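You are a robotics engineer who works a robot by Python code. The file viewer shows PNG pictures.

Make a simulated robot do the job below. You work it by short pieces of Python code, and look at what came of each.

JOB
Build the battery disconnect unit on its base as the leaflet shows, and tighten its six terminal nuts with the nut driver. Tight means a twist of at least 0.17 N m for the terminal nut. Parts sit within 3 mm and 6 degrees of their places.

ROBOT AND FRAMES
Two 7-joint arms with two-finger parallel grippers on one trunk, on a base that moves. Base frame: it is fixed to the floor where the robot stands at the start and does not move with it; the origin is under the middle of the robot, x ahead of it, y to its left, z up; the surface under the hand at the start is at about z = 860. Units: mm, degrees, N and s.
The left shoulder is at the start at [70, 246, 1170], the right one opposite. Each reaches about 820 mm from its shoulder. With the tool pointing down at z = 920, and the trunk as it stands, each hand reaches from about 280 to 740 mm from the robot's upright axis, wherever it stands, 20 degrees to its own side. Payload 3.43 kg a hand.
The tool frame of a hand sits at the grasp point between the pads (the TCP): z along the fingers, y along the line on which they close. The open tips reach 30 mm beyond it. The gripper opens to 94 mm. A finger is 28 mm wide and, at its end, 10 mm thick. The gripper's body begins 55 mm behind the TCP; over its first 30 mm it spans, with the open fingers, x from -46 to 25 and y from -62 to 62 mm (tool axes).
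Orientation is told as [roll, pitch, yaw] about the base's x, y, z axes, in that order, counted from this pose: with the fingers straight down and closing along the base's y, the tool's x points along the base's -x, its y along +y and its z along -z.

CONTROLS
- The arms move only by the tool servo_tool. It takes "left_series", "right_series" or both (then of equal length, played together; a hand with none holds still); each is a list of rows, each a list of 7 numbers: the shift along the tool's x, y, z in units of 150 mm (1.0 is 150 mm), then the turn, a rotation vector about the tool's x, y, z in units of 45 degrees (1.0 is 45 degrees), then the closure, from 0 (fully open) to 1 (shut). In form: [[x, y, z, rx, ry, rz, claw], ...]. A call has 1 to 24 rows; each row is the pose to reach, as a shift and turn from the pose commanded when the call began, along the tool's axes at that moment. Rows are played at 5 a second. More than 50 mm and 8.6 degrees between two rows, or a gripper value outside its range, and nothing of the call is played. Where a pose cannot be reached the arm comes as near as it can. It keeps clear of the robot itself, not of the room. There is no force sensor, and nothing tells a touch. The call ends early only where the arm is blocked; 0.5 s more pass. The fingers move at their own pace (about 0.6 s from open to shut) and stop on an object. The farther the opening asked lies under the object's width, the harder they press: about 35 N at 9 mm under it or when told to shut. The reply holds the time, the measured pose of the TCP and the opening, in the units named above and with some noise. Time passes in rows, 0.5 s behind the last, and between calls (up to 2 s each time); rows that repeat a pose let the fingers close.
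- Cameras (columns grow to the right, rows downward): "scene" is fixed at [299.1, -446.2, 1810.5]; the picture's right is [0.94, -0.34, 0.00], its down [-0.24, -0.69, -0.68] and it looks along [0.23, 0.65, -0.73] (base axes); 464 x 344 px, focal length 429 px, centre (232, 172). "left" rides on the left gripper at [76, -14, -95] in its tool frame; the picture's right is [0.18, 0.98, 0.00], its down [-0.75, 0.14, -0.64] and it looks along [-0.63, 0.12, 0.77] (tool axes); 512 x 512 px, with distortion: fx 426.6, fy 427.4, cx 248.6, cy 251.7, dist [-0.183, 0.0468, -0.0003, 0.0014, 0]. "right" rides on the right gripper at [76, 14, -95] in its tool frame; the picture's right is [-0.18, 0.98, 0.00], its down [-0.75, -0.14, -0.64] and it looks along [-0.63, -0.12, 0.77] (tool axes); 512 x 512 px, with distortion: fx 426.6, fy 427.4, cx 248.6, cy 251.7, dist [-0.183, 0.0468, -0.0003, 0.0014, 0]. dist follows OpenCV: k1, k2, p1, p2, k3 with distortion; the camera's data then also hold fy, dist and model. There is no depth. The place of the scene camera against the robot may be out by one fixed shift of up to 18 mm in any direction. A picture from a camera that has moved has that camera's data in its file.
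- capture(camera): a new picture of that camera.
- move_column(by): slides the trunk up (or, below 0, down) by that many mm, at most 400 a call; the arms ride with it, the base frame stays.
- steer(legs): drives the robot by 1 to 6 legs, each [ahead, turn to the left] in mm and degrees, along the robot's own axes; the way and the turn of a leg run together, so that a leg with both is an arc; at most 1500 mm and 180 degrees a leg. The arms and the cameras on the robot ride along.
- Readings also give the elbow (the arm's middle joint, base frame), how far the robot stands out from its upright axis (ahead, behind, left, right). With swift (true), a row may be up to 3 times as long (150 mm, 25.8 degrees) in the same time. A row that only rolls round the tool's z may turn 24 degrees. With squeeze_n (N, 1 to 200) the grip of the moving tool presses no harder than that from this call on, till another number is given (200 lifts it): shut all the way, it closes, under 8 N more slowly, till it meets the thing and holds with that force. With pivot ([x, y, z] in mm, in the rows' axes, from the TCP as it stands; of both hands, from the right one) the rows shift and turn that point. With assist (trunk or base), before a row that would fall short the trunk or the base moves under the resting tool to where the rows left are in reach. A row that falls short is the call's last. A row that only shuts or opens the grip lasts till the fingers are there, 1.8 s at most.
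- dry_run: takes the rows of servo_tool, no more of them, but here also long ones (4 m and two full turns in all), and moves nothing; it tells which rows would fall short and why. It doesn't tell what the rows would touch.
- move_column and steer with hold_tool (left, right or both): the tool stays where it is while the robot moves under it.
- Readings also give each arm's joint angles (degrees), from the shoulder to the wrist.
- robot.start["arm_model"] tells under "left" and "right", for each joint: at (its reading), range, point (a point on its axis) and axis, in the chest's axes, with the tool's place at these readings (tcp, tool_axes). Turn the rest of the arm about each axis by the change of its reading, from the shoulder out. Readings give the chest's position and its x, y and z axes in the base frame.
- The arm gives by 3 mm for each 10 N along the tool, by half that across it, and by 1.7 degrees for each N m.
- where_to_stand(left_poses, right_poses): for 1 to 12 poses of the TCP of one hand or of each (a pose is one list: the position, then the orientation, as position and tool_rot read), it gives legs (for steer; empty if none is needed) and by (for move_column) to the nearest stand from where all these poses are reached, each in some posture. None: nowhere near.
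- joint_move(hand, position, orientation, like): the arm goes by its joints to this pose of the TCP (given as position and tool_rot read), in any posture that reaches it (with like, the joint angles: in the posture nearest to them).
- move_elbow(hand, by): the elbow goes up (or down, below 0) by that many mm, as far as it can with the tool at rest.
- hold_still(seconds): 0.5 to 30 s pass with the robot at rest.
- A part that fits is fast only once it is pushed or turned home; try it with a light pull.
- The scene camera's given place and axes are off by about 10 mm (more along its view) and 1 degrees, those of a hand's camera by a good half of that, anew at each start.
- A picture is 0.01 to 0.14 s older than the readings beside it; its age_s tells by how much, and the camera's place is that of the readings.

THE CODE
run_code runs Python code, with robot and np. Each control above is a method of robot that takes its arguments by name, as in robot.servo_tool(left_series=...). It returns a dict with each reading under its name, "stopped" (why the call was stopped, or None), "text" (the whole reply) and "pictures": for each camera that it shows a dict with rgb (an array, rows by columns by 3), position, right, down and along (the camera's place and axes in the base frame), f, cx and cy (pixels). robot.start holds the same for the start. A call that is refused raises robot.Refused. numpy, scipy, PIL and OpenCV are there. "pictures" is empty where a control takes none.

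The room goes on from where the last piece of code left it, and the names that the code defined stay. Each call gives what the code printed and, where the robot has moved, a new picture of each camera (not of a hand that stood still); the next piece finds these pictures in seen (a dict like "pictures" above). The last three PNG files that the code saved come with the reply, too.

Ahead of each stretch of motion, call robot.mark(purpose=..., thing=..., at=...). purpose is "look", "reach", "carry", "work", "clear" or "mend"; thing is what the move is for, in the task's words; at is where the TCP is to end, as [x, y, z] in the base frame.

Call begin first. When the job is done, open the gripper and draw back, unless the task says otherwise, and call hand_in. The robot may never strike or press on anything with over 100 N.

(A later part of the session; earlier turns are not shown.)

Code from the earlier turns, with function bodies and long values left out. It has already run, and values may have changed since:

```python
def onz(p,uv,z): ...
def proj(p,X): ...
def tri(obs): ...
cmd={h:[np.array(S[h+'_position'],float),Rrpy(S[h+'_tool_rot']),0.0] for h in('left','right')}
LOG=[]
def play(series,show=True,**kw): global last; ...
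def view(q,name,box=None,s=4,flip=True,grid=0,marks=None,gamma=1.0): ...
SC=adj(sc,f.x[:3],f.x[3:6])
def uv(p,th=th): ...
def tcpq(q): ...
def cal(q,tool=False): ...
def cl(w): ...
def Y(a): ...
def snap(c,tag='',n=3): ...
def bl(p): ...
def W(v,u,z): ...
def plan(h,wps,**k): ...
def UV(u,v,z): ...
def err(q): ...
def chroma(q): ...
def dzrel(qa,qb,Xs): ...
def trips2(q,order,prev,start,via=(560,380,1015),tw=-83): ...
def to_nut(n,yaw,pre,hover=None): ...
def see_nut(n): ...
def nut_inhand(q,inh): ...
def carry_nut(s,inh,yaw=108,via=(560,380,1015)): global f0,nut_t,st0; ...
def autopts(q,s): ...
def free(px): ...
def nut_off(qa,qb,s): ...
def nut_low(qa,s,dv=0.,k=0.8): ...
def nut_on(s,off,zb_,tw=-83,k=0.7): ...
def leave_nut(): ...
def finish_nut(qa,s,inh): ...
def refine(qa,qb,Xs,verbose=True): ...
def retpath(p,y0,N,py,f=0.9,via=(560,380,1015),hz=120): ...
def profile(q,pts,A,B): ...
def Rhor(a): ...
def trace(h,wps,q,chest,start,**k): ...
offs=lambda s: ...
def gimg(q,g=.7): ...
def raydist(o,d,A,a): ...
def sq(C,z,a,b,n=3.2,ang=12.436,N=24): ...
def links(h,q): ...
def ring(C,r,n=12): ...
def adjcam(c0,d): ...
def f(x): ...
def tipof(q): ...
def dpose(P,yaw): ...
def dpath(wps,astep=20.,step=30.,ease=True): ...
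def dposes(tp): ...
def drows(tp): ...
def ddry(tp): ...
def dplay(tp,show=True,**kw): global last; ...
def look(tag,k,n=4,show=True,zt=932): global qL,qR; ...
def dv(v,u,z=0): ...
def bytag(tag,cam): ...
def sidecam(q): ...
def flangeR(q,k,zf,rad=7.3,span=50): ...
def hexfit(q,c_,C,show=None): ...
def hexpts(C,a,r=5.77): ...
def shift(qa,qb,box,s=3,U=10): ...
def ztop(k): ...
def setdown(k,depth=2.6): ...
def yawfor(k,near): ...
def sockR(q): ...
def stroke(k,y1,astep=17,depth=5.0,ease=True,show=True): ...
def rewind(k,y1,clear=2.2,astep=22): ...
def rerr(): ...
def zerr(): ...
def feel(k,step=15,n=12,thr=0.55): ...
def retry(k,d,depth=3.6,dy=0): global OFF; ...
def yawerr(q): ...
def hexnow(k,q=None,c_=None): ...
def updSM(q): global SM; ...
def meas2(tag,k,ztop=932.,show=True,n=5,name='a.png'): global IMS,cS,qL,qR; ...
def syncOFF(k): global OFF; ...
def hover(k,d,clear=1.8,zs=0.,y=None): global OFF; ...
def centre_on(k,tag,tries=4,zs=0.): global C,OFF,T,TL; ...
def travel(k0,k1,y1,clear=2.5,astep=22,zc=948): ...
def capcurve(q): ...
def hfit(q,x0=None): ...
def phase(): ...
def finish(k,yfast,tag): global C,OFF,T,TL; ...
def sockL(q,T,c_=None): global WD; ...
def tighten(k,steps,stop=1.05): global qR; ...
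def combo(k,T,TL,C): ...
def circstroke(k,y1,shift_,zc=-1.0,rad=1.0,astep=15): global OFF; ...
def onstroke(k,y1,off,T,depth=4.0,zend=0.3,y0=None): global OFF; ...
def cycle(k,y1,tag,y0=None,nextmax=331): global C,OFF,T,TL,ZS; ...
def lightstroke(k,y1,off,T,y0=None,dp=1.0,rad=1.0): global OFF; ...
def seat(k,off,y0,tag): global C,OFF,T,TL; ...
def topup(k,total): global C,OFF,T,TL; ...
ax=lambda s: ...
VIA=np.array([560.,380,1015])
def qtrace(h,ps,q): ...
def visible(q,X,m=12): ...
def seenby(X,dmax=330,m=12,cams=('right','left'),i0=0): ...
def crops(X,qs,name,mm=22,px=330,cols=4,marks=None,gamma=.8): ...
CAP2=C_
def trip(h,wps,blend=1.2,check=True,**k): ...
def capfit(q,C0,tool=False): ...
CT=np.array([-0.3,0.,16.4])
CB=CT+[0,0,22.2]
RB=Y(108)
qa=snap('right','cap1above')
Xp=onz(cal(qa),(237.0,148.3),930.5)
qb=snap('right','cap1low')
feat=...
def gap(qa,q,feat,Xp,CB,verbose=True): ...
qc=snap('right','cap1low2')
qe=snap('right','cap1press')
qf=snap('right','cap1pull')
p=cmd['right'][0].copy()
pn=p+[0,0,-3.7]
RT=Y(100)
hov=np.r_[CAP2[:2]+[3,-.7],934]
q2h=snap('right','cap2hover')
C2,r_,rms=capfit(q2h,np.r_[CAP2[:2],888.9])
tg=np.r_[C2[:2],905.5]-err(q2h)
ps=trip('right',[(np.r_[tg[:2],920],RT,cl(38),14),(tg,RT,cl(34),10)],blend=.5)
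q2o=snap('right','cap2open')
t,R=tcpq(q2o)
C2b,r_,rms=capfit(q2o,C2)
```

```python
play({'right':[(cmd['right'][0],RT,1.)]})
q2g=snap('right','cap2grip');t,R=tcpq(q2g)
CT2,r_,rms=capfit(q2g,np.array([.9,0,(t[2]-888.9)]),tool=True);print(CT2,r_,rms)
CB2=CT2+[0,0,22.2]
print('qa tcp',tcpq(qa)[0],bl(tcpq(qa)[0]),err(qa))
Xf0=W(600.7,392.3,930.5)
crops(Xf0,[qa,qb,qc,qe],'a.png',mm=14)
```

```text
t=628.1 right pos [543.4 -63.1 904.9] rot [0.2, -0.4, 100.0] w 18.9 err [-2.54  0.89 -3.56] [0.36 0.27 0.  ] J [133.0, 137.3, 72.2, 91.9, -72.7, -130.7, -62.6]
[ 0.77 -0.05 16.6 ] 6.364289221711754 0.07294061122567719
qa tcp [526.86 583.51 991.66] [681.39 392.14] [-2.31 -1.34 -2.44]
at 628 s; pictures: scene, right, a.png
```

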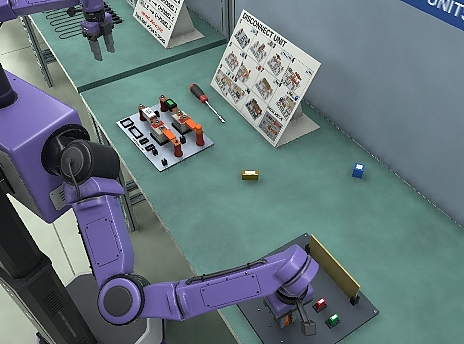

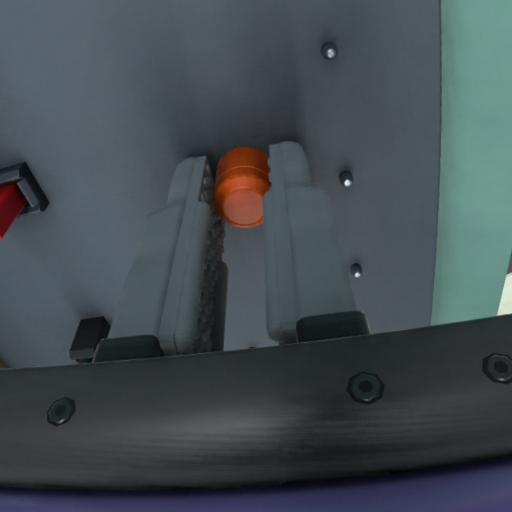

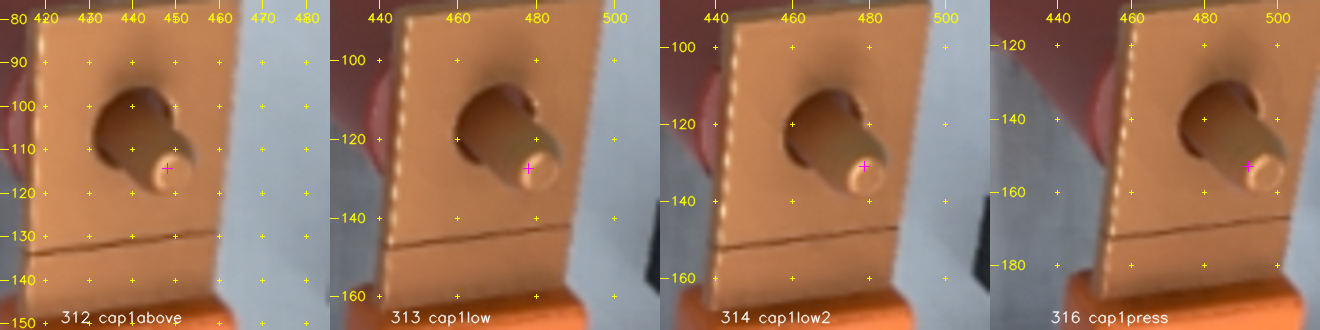

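```python
p=cmd['right'][0].copy()
hov=W(600.4,392.6,993)-RB@np.r_[CB2[:2],0]-np.array([-2.3,-1.0,0])
robot.mark(purpose='carry',thing='second orange cap',at=list(W(600.4,392.6,959)))
ps=trip('right',[(p+[0,0,40],RT,1.,25),(p+[0,80,90],RT,1.),(np.array([520,380,1015.]),Y(106),1.),(hov+[3,-10,10],RB,1.),(hov,RB,1.,20)])
play({'right':ps})
qa2=snap('right','cap2above')
view(qa2,'a.png',s=2,flip=False,marks=[proj(cal(qa2),Xf0)],gamma=.8)
```

```text
19 J [ 103.   48.   78.  118.  -52. -101.   27.] elbow [ 500.  230. 1215.] min z 1039 margin 11 (J2) perr 0 | every row is in reach
t=632.5 right pos [448.9 561.5 991. ] rot [0.4, -0.1, 108.1] w 18.9 err [-2.81  0.87 -2.  ] [-0.03  0.41  0.1 ] J [103.5, 47.6, 77.5, 118.8, -51.8, -100.5, 26.8]
at 633 s; pictures: scene, right, a.png
```

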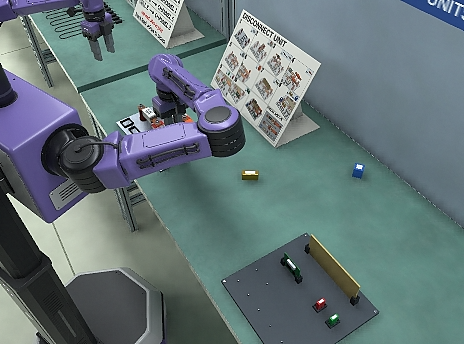

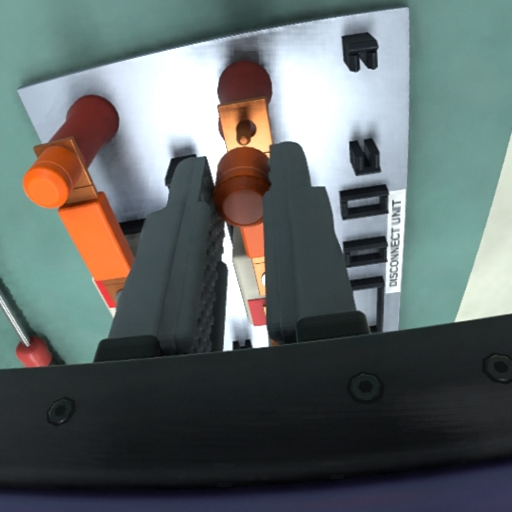

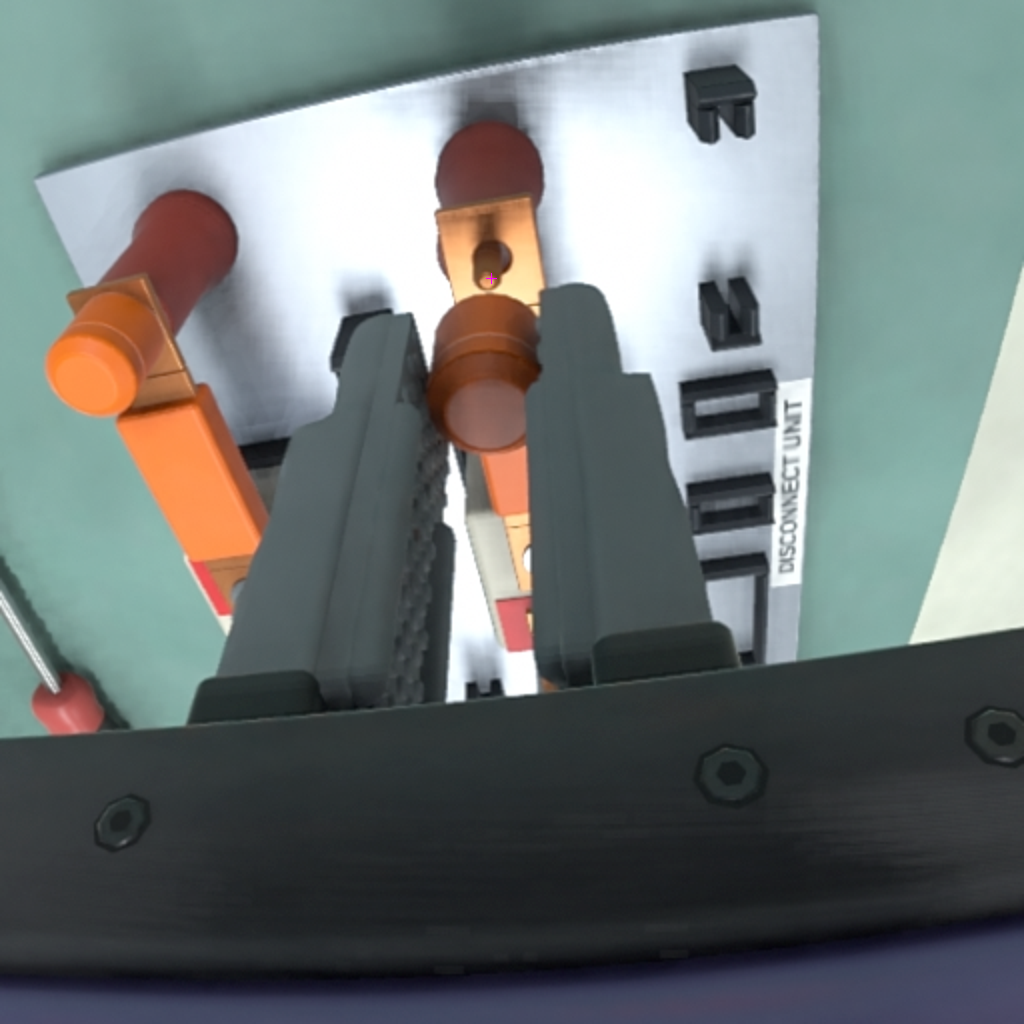

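```python
view(qa2,'a.png',(210,90,290,170),s=11,flip=False,grid=10,marks=[proj(cal(qa2),Xf0)],gamma=.9)
print(capfit(qa2,CT2,tool=True))
# the rear cap's top, as a check of the height
print(capfit(qa2,W(684.7,392.9,942.7)), bl(capfit(qa2,W(684.7,392.9,942.7))[0]))
view(qa,'b.png',(210,90,290,170),s=11,flip=False,grid=10,marks=[proj(cal(qa),Xp)],gamma=.9)
```

```text
(array([ 0.84, -0.08, 16.6 ]), np.float64(6.3637297325905395), np.float64(0.04968313945242553))
(array([530.41, 585.06, 942.7 ]), np.float64(6.7757621121462766), np.float64(0.20219504504358365)) [685.25 392.52]
at 633 s; pictures: a.png, b.png
```

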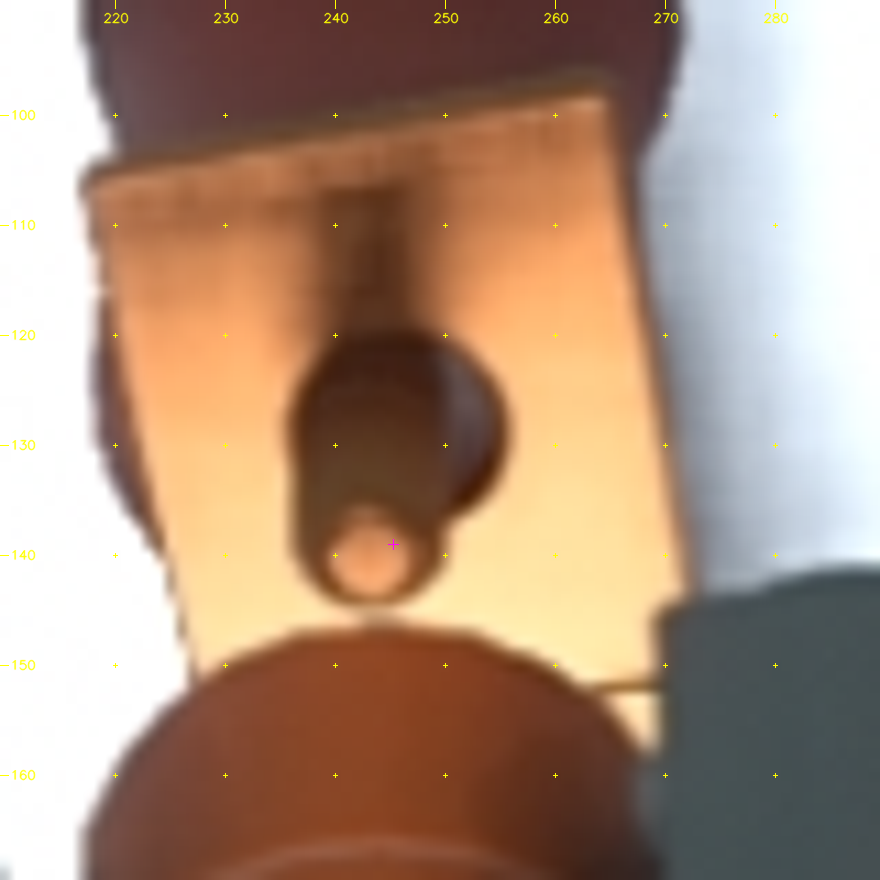

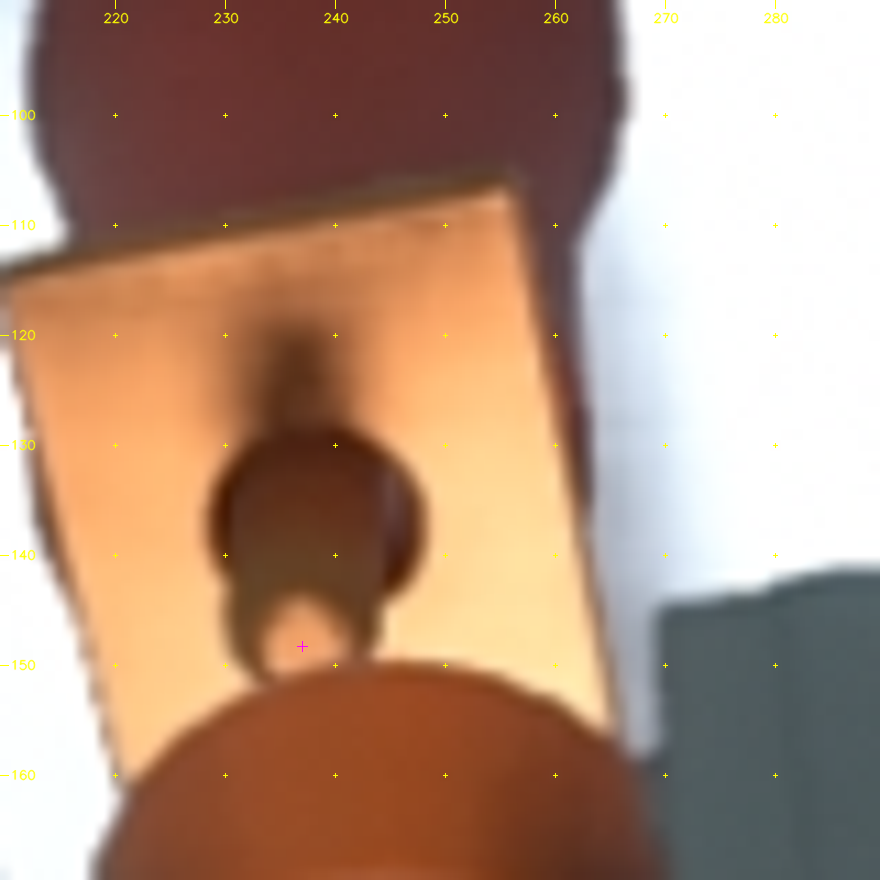

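```python
ca=cal(qa2);Xp2=onz(ca,(243.1,140.0),930.5);print(Xp2,bl(Xp2))
CT2=np.array([.84,-.08,16.6]);CB2=CT2+[0,0,22.2]
feat2=[onz(ca,p,z) for p,z in [((218,106),920.5),((264.5,98.5),920.5),((405,190),866),((400,292),866),((396,215),866),((396,260),866),((74,137),920.5),((246,120),920.5)]]
t,R=tcpq(qa2);e=Xp2-(t+R@CB2);print(bl(e),e[2])
p=cmd['right'][0]+np.r_[.9*e[:2],0]
dz=-e[2]-3.5+1.3
play({'right':plan('right',[(p+[0,0,-dz],RB,1.,7)])})
qb2=snap('right','cap2low');e=gap(qa2,qb2,feat2,Xp2,CB2)
view(qb2,'a.png',(170,90,330,250),s=5,flip=False,marks=[proj(cal(qb2),Xp2)],gamma=.8)
```

```text
[450.88 559.28 930.5 ] [601.64 392.57]
[ 0.58 -1.28] -23.078180950353385
t=633.8 right pos [450.5 560.1 970.7] rot [0.2, -0.4, 108.0] w 18.9 err [-2.06  0.4  -1.42] [0.32 0.31 0.  ] J [101.4, 48.0, 76.1, 119.2, -55.9, -97.7, 25.7]
  tracked 7 of 7 shift [0.43 0.04] 0.19 res [0.9 9.  1.2 1.1 0.7 0.7 1.4]
target minus part [-0.48  0.19] height of part above target 1.88 err [-1.18  0.58] -0.94
at 634 s; pictures: scene, right, a.png
```

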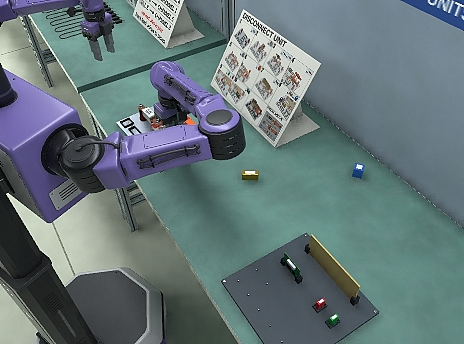

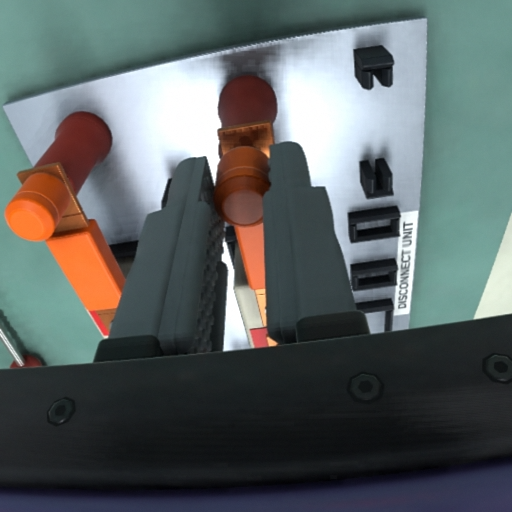

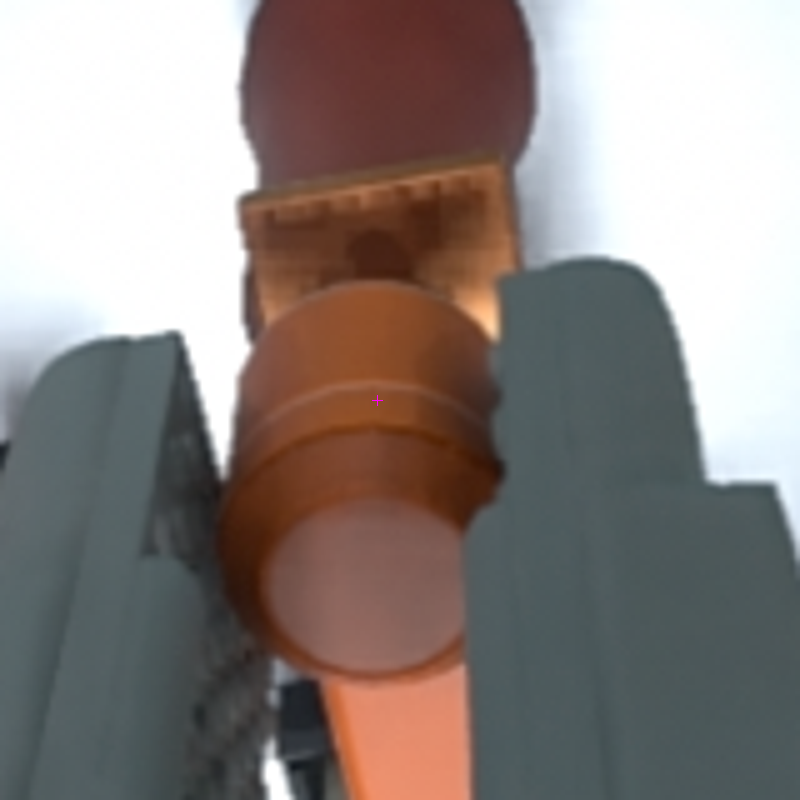

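```python
robot.mark(purpose='work',thing='second orange cap',at=list(np.r_[Xp2[:2],959.3]))
p=cmd['right'][0]+np.r_[.6*e[:2],0]
play({'right':[(p+[0,0,-z],RB,1.) for z in (1.5,3.5,6.5,9.5)]})
qc2=snap('right','cap2on');e=gap(qa2,qc2,feat2,Xp2,CB2)
if e[2]>5.5:
    p=cmd['right'][0].copy();d=(10-e[2])+6
    play({'right':[(p+[0,0,-z],RB,1.) for z in (3,d-3,d-1,d)]})
    qe2=snap('right','cap2press');e=gap(qa2,qe2,feat2,Xp2,CB2);print(capfit(qe2,CT2,tool=True))
    view(qe2,'a.png',(170,90,330,250),s=5,flip=False,gamma=.8)
```

```text
t=635.1 right pos [450.2 559.4 962.6] rot [0.2, -0.4, 108.0] w 18.9 err [-2.05 -0.32 -0.02] [0.32 0.31 0.  ] J [100.5, 47.7, 75.5, 119.1, -57.5, -96.6, 25.4]
  tracked 5 of 6 shift [ 0.93 -0.19] -0.22 res [0.6 1.4 1.  1.  1. ]
target minus part [-0.05 -0.02] height of part above target -6.76 err [-1.32  0.68] -0.08
t=636.1 right pos [450.6 560.2 958.5] rot [0.0, -0.3, 108.0] w 18.9 err [-1.65  0.48  5.12] [0.29 0.09 0.  ] J [100.2, 47.6, 75.2, 118.9, -58.3, -96.0, 25.0]
  tracked 4 of 5 shift [ 0.56 -0.09] -0.0 res [0.5 0.2 0.5 2.9]
target minus part [-0.01  0.53] height of part above target -10.07 err [-1.5   0.12] 5.86
(array([ 0.85, -0.07, 16.6 ]), np.float64(6.383394953320292), np.float64(0.049332651745324085))
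at 636 s; pictures: scene, right, a.png
```

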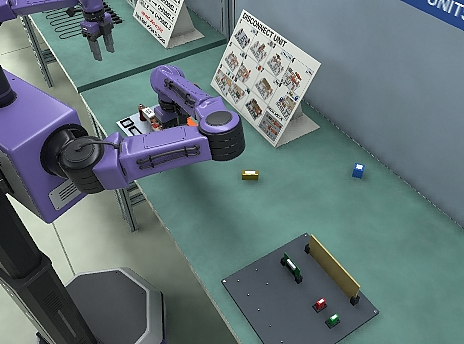

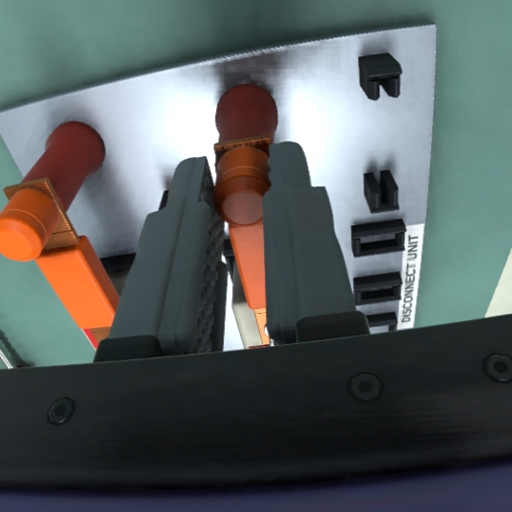

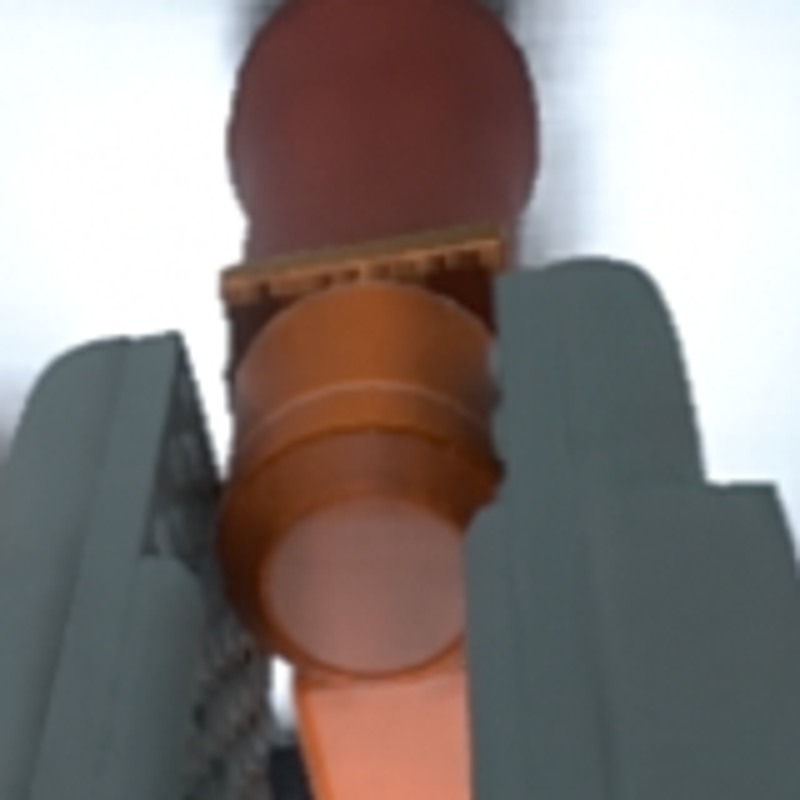

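```python
p=cmd['right'][0].copy()
play({'right':[(p+[0,0,z],RB,1.) for z in (4,7.5,10)]})
qf2=snap('right','cap2pull');e=gap(qa2,qf2,feat2,Xp2,CB2)
print(capfit(qf2,CT2,tool=True))
qs=snap('scene','bar');view(qs,'a.png',(210,220,400,344),s=6,flip=False,grid=10,gamma=.8)
for X in [UV(-232,681,939),UV(-145,681,939),UV(-57,681,939),UV(-57,681,880),UV(-232,681,880)]:
    print([(q['id'],q['tag'],q['cam'][0],round(d)) for q,d in seenby(X,600)])
```

```text
t=637.0 right pos [450.7 560.3 958.5] rot [0.2, -0.2, 108.0] w 18.9 err [-1.55  0.58 -4.88] [0.13 0.25 0.  ] J [100.3, 47.8, 75.8, 119.2, -57.6, -96.8, 25.6]
  tracked 4 of 5 shift [ 0.58 -0.31] 0.1 res [0.6 0.2 0.3 3.1]
target minus part [0.06 0.54] height of part above target -10.08 err [-1.43  0.16] -4.16
(array([ 0.85, -0.08, 16.6 ]), np.float64(6.377591380866733), np.float64(0.04252886318506288))
[]
[]
[]
[(77, 'n4open', 'r', 156), (81, 'n5open', 'r', 170), (22, 'c2grip', 'r', 205)]
[]
at 637 s; pictures: scene, a.png
```

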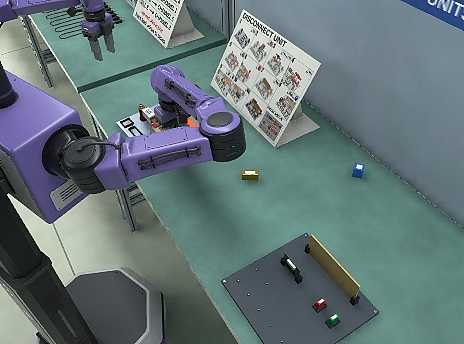

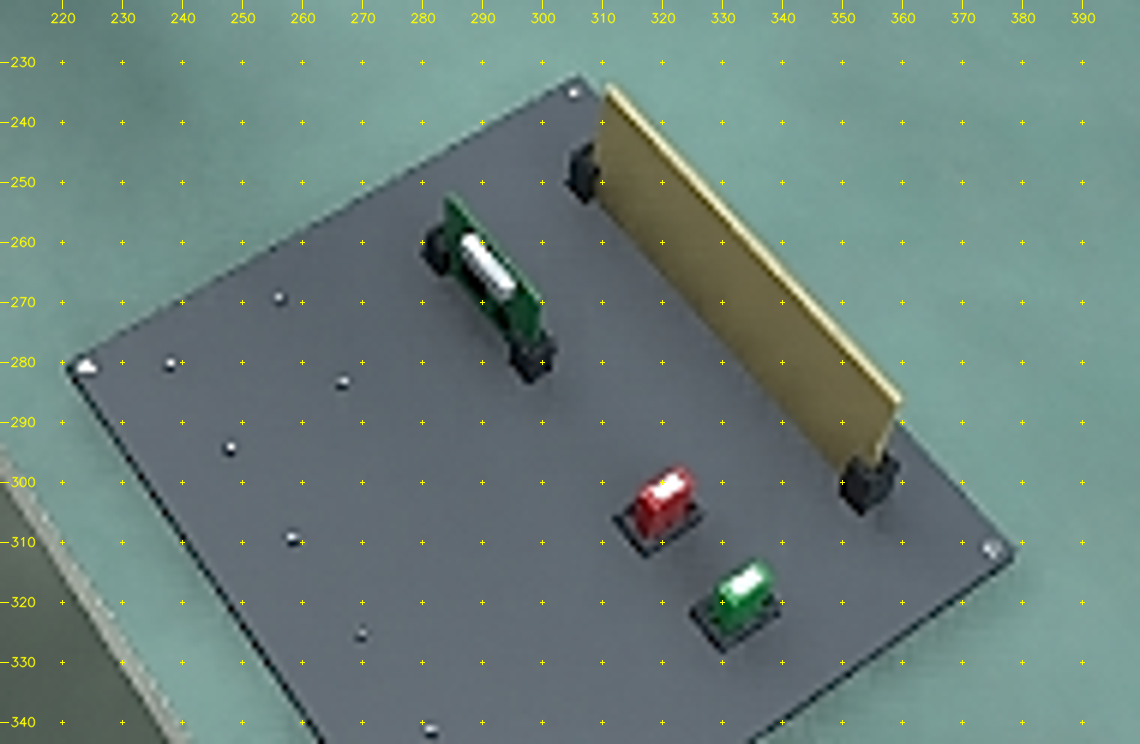

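```python
G1=W(642,425,886);G2=W(642,595,886)
for X in (G1,G2):
    print([(q['id'],q['tag'],q['cam'][0],round(d)) for q,d in seenby(X,260)])
```

```text
[(43, 'bar2seated', 'r', 168), (51, 'bar1seated', 'r', 176), (71, 'nutBRon', 'r', 178), (60, 'nutFRon', 'r', 178), (59, 'nutFRlow', 'r', 181), (42, 'bar2above', 'r', 186), (50, 'bar1above3', 'r', 189), (49, 'bar1above2', 'r', 190), (48, 'bar1above', 'r', 191), (75, 'nutBMon', 'r', 192), (313, 'cap1low', 'r', 211), (67, 'nutFMon', 'r', 223), (312, 'cap1above', 'r', 226)]
[(84, 'nutBLon', 'r', 171), (83, 'nutBLlow', 'r', 181), (75, 'nutBMon', 'r', 185), (79, 'nutFLlow', 'r', 188), (82, 'nutBLhover', 'r', 197), (78, 'nutFLhover', 'r', 204), (67, 'nutFMon', 'r', 216), (74, 'nutBMlow', 'r', 234)]
at 637 s; pictures: none, as the robot has not moved
```

```python
byid={q['id']:q for q in LOG}
crops(G1,[byid[i] for i in (43,51,71,60,42,75,313,312)],'a.png',mm=20,gamma=.5)
crops(G2,[byid[i] for i in (84,83,75,79,82,78,67,74)],'b.png',mm=20,gamma=.5)
```

```text
at 637 s; pictures: a.png, b.png
```

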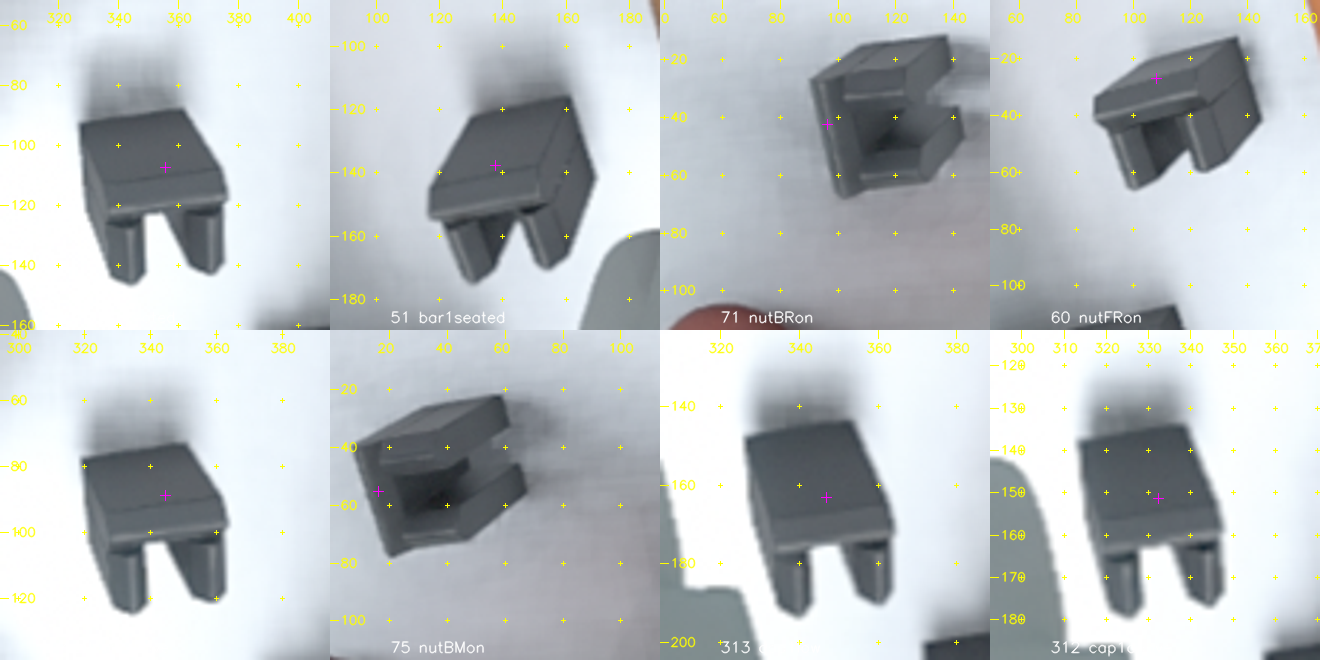

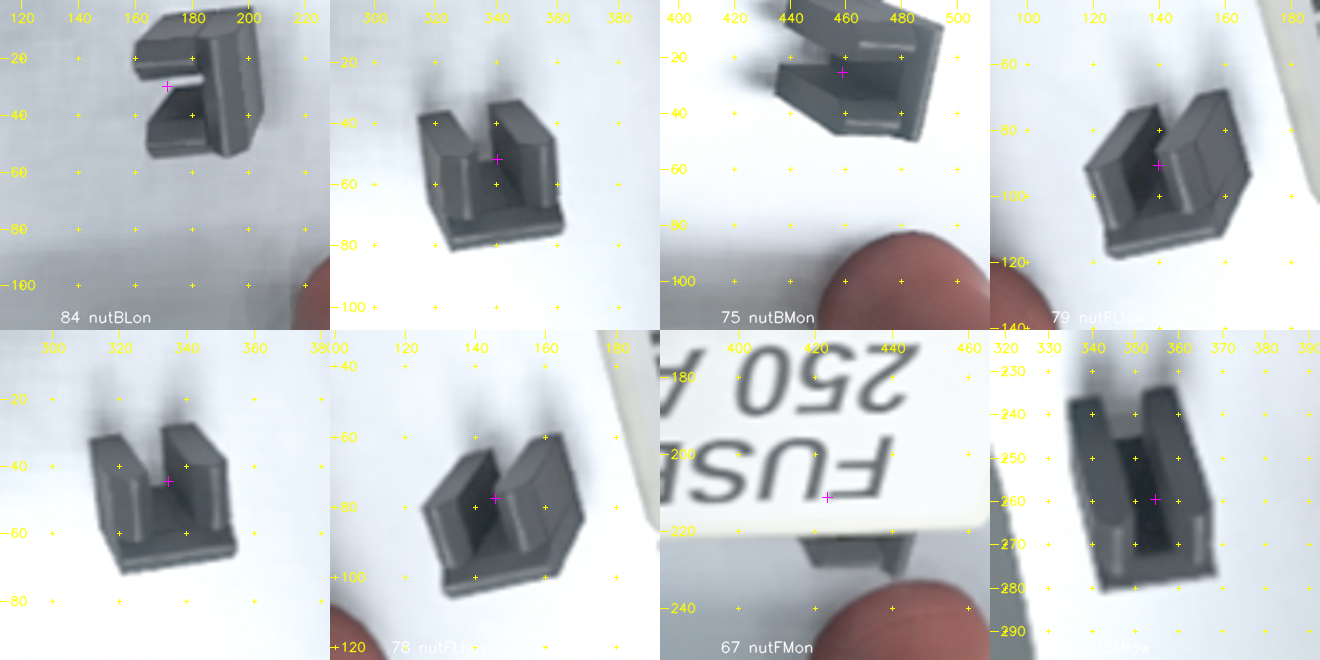

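```python
crops(W(642,433,882),[byid[i] for i in (43,51,71,75)],'a.png',mm=15,px=600,cols=2,gamma=.5,marks=[W(0,0,0)])
crops(W(642,598,882),[byid[i] for i in (84,83,79,75)],'b.png',mm=15,px=600,cols=2,gamma=.5,marks=[W(0,0,0)])
```

```text
at 637 s; pictures: a.png, b.png
```

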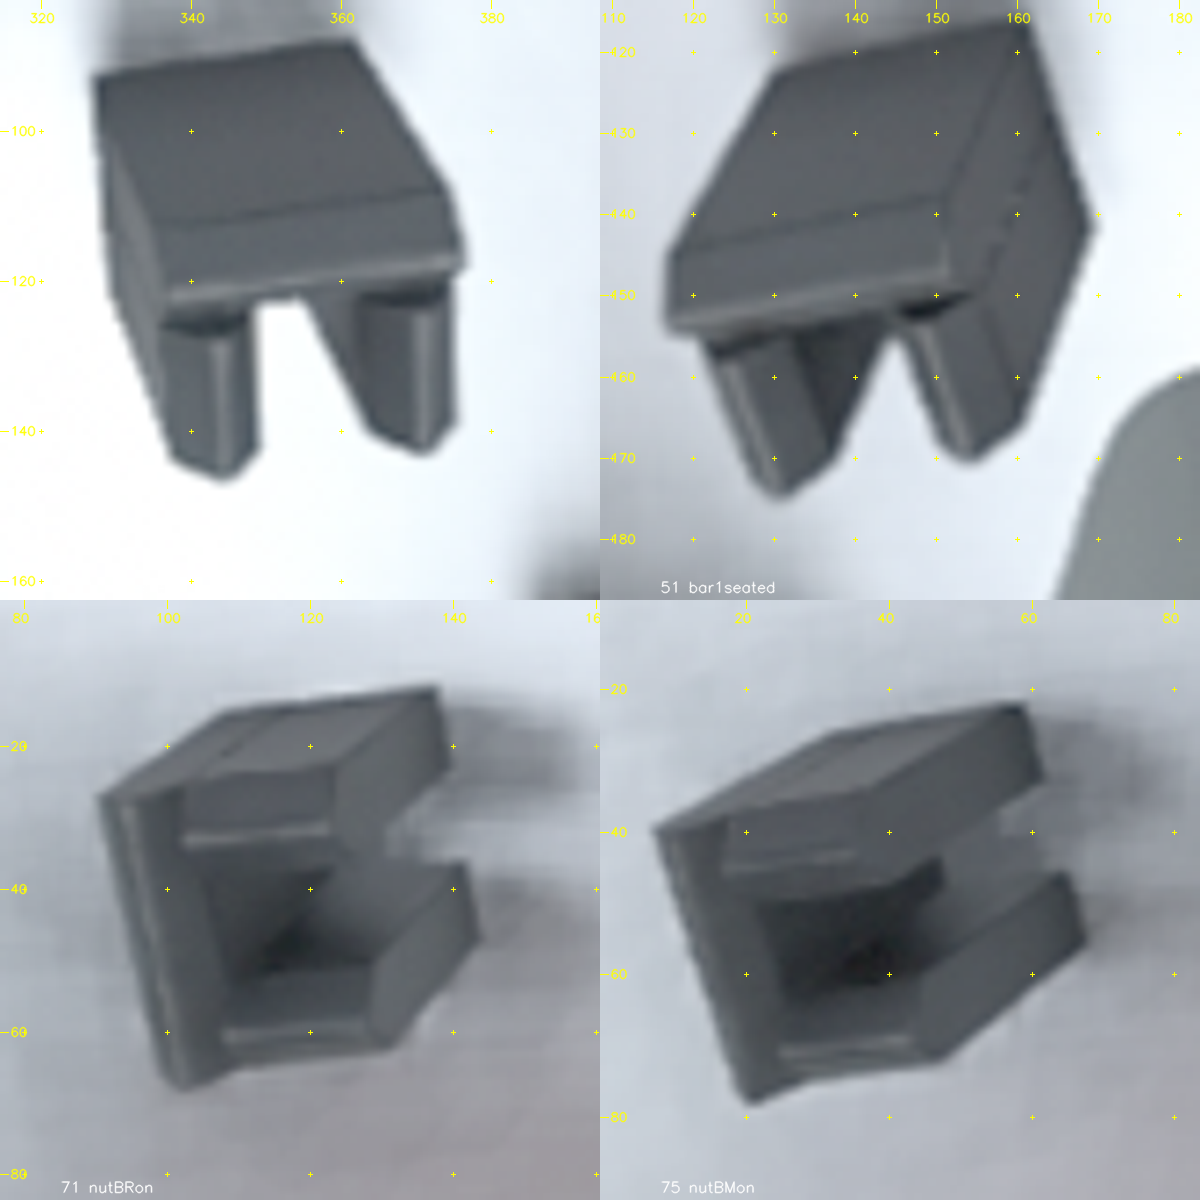

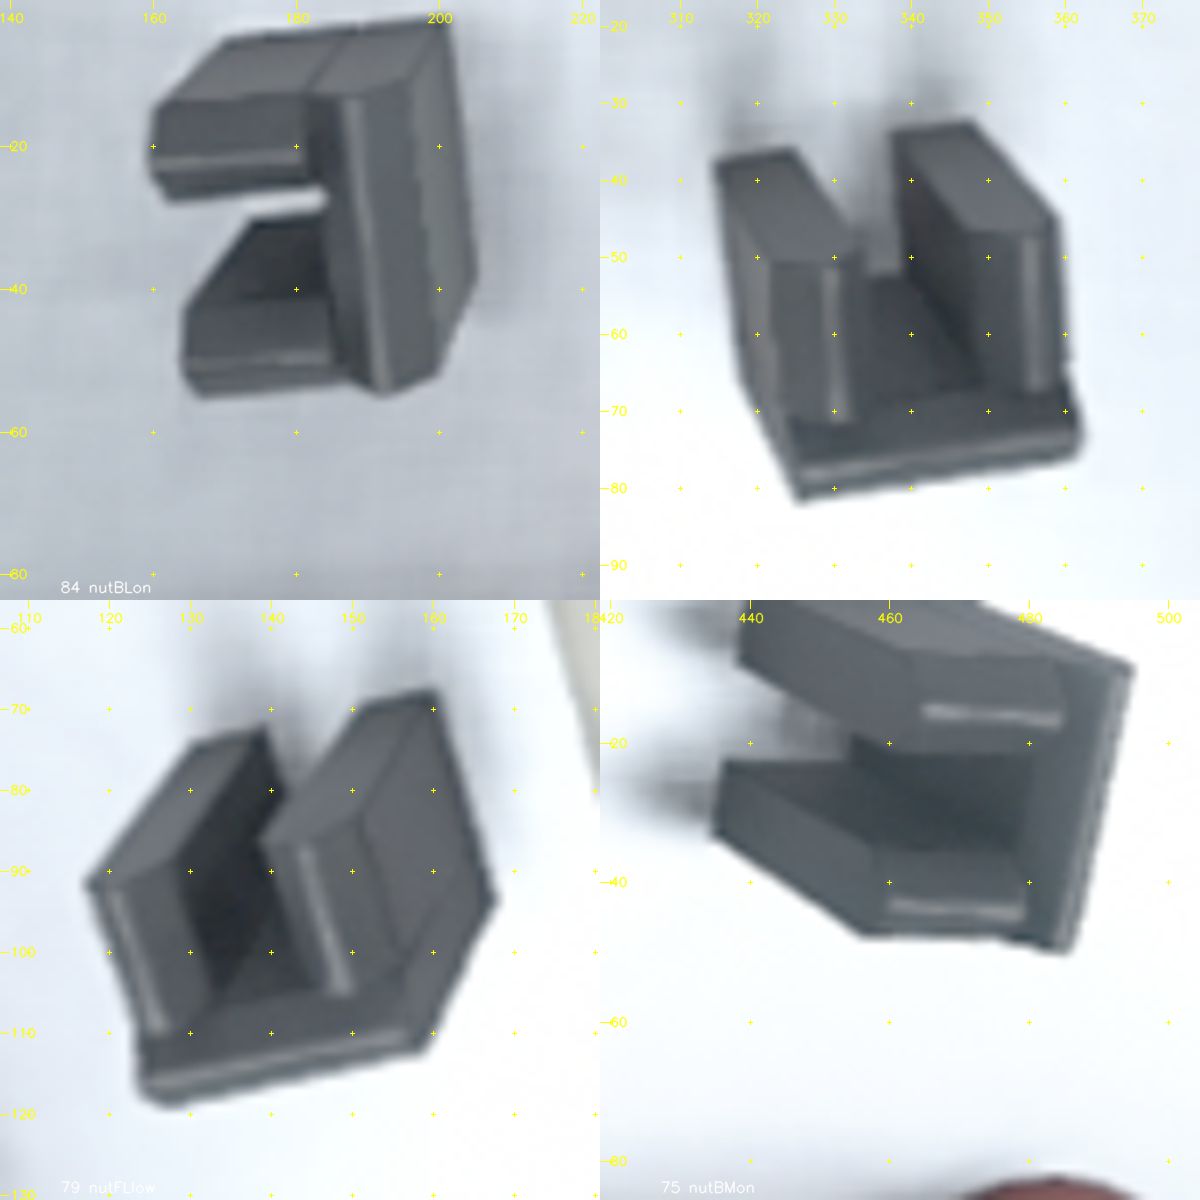

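```python
def base(i,pts,z=866):
    q=byid[i] if isinstance(i,int) else i
    print(q['id'],[tuple(np.round(bl(onz(cal(q),p,z)),1)) for p in pts])
def T3(obs):
    X,r=tri([(cal(byid[i] if isinstance(i,int) else i),p) for i,p in obs]);print(np.round(bl(X),1),X[2].round(1),r);return X
np.set_printoptions(legacy='1.25')
base(43,[(326.9,92.7),(361.6,87.6),(328.9,122.1)])
base(51,[(130.4,122.6),(161.2,116.0),(169.6,142.0)])
base(71,[(137.6,11.6),(139.9,22.7),(141.8,36.4),(143.8,47.4),(108.5,15.2)])
T3([(43,(336.9,122.1)),(51,(116.9,153.3))]);T3([(43,(375.9,117.5)),(51,(151.4,146.7))])
T3([(43,(344.4,146.3)),(51,(130.6,174.7))]);T3([(43,(371.1,142.8)),(51,(154,170.4))])
print('G2')
base(83,[(314.3,37.4),(324.8,35.7),(337.3,33.6),(347.9,32.2),(317.7,66.0)])
base(79,[(130.4,74.2),(139.4,71.9),(151,69.1),(160.4,67.4),(168,93.8)])
T3([(83,(329.6,51.0)),(79,(120.4,92.3))]);T3([(83,(355.3,46.9)),(79,(144.2,86.5))])
T3([(83,(325.3,78.7)),(79,(123.8,116.4))]);T3([(83,(361.9,73.5)),(79,(157.4,110.2))])
```

```text
43 [(649.9, 425.0), (635.5, 425.0), (650.2, 438.2)]
51 [(650.3, 425.3), (635.9, 425.3), (635.9, 437.9)]
71 [(635.7, 437.7), (640.1, 437.8), (645.7, 437.6), (650.3, 437.7), (635.7, 425.4)]
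[650.2 427.2] 892.0 [array([-0., -0.]), array([0., 0.])]
[635.8 427.4] 892.0 [array([-0. , -0.2]), array([0. , 0.2])]
[648.  437.3] 892.1 [array([0. , 0.1]), array([-0., -0.])]
[637.9 437.3] 892.4 [array([0., 0.]), array([-0., -0.])]
G2
83 [(649.4, 592.7), (644.9, 592.7), (639.4, 592.6), (634.8, 592.7), (649.3, 605.4)]
79 [(650.2, 592.4), (645.8, 592.3), (640.2, 592.2), (635.8, 592.4), (635.8, 605.1)]
[647.2 591.8] 894.1 [array([-0. , -0.3]), array([0.1, 0.3])]
[637.3 591.9] 893.2 [array([-0. , -0.4]), array([0.1, 0.4])]
[649.7 602.3] 893.0 [array([-0.1, -0.7]), array([0.1, 0.6])]
[635.3 602.8] 892.5 [array([-0. , -0.3]), array([0.1, 0.3])]
at 637 s; pictures: none, as the robot has not moved
```

```python
import types
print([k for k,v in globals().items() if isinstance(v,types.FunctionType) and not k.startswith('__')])
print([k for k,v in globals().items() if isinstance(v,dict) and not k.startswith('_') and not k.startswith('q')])
crops(UV(-60,681,880),[byid[i] for i in (77,81,22)],'a.png',mm=24,px=450,cols=3,gamma=.5)
```

```text
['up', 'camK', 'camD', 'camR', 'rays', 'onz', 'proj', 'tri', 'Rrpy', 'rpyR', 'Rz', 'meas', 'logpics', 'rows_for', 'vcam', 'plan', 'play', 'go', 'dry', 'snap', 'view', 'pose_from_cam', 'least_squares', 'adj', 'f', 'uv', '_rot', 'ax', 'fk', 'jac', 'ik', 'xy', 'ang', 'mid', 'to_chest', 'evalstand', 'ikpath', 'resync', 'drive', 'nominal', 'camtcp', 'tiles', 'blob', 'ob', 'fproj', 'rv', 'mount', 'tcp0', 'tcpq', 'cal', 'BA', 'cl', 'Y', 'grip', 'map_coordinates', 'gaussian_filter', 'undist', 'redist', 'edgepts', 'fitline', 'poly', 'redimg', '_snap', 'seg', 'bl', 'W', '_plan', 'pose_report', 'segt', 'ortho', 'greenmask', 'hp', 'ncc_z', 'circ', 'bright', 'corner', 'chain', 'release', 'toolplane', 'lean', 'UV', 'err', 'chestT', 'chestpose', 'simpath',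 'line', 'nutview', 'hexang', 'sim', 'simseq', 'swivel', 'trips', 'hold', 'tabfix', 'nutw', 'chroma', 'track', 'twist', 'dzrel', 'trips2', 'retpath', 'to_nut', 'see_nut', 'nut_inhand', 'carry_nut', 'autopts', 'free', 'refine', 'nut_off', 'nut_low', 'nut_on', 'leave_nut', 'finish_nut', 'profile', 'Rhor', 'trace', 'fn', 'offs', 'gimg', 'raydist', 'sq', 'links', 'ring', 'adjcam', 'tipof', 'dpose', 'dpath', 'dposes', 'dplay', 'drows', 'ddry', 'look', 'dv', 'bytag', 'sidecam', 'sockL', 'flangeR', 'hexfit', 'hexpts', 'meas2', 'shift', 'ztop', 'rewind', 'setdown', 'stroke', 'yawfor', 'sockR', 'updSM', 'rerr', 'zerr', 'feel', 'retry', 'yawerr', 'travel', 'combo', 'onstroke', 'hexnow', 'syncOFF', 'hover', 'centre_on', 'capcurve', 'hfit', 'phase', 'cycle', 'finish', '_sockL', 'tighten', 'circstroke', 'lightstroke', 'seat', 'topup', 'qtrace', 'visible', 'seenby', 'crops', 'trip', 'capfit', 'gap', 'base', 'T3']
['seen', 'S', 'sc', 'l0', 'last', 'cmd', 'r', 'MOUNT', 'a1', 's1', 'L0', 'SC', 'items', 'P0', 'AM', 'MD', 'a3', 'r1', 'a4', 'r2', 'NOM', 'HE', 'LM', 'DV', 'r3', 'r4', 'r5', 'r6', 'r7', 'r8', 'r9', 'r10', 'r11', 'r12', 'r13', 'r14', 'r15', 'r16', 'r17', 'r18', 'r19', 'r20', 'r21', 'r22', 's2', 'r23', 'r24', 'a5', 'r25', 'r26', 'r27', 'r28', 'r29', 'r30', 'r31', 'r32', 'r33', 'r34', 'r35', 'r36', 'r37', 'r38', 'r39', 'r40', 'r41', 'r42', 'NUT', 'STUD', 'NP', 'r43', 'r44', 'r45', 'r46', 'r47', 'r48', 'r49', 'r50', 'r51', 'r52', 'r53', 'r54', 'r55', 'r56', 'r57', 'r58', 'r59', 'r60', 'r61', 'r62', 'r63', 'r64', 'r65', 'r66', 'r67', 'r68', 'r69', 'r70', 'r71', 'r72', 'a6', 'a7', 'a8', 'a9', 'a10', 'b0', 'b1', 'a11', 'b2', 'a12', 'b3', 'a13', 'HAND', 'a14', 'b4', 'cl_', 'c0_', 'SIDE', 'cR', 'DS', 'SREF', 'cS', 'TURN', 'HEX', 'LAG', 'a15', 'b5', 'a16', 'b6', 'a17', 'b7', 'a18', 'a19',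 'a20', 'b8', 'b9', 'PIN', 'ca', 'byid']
at 637 s; pictures: a.png
```

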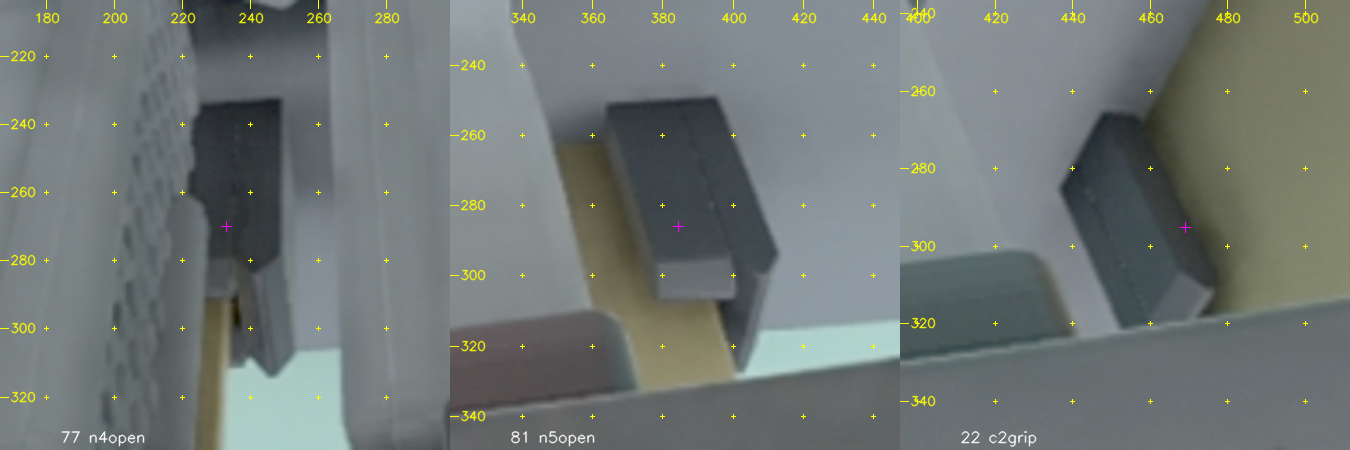

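```python
def baseuv(i,pts,z=866):
    q=byid[i] if isinstance(i,int) else i
    print(q['id'],[tuple(np.round(uv(onz(cal(q),p,z)),1)) for p in pts])
baseuv(81,[(364,251),(395.5,249.3),(350,262),(365,261.5)])
baseuv(77,[(249,232.8),(226,233.8)])
baseuv(22,[(448.5,265.3),(458,266.5),(437,285),(474,237)])
print({k:v for k,v in SC.items() if k!='rgb'})
for z in (936,939):
    a=onz(SC,(311.3,234.2),z);b=onz(SC,(359.3,286.6),z);print(z,uv(a),uv(b),np.linalg.norm(a-b),np.degrees(np.arctan2(*(a-b)[[1,0]])))
for px in [(221,281.3),(306,232),(379,312)]: print(uv(onz(SC,px,866)))
print([(q['id'],q['tag'],q['cam'][0],round(d)) for q,d in seenby(UV(-90,679,868),600)])
print([(q['id'],q['tag'],q['cam'][0],round(d)) for q,d in seenby(UV(-150,679,868),600)])
print([(q['id'],q['tag'],q['cam'][0],round(d)) for q,d in seenby(UV(-200,679,868),600)])
```

```text
81 [(-65.8, 674.8), (-53.0, 674.9), (-71.0, 680.3), (-64.8, 680.5)]
77 [(-53.7, 675.2), (-62.5, 675.0)]
22 [(-64.1, 687.9), (-64.0, 682.9), (-51.6, 688.1), (-81.2, 683.2)]
{'position': array([ 295.99, -444.12, 1818.87]), 'right': array([ 0.94, -0.33, -0.01]), 'down': array([-0.25, -0.67, -0.69]), 'along': array([ 0.22,  0.66, -0.72]), 'f': 428.7, 'cx': 232.0, 'cy': 172.0, 'age_s': 0.049}
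936 [-57.94 686.54] [-229.1   685.81] 171.1659562864644 102.19110267228774
939 [-59.43 684.87] [-230.01  684.14] 170.58433422362975 102.19110267228768
[-14.26 446.51]
[ -9.71 718.18]
[-280.85  717.51]
[(21, 'c2open', 'r', 197), (22, 'c2grip', 'r', 197), (318, 'cap2hover', 'r', 289)]
[(77, 'n4open', 'r', 194), (64, 'n6open', 'r', 195), (20, 'c2hover', 'r', 259)]
[(81, 'n5open', 'r', 197)]
at 637 s; pictures: none, as the robot has not moved
```

```python
p=cmd['right'][0].copy();pn=p+[0,0,-3.7]
robot.mark(purpose='clear',thing='second orange cap',at=list(pn+[0,0,40]))
play({'right':[(pn,RB,1.),(pn,RB,cl(36))]})
RT=Y(102.35)
BC=UV(-142.8,681.5,938);print(BC)
hov=np.r_[BC[:2]+[2.5,-.3],992]
ps=trip('right',[(pn+[0,0,42],RB,cl(36),25),(np.array([540,400,1015.]),Y(106),cl(36)),(hov+[-12,50,18],RT,cl(34)),(hov,RT,cl(34),25)])
robot.mark(purpose='reach',thing='barrier plate',at=[BC[0],BC[1],948])
play({'right':ps})
qh=snap('right','barhover')
ends=[UV(-57.8,681.5,938),UV(-227.8,681.5,938),BC,UV(-57.8,681.5,866)]
view(qh,'a.png',s=2,flip=False,marks=proj(cal(qh),ends),gamma=.8)
```

```text
t=637.9 right pos [449.9 560.6 959.3] rot [0.2, -0.2, 108.0] w 35.7 err [-2.35  0.88 -0.38] [0.13 0.25 0.  ] J [100.2, 47.7, 75.7, 119.0, -57.7, -96.6, 25.5]
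[696.26   7.31 938.  ]
19 J [ 115.  100.   73.   68.  -57. -118.  -61.] elbow [ 365.   25. 1153.] min z 1147 margin 19 (J4) perr 0 | every row is in reach
t=642.3 right pos [696.3   6.5 988.3] rot [0.3, -0.2, 102.3] w 34.6 err [-2.46 -0.51 -3.7 ] [ 0.13  0.34 -0.05] J [117.5, 100.5, 70.5, 68.1, -57.6, -117.6, -60.7]
at 642 s; pictures: scene, right, a.png
```

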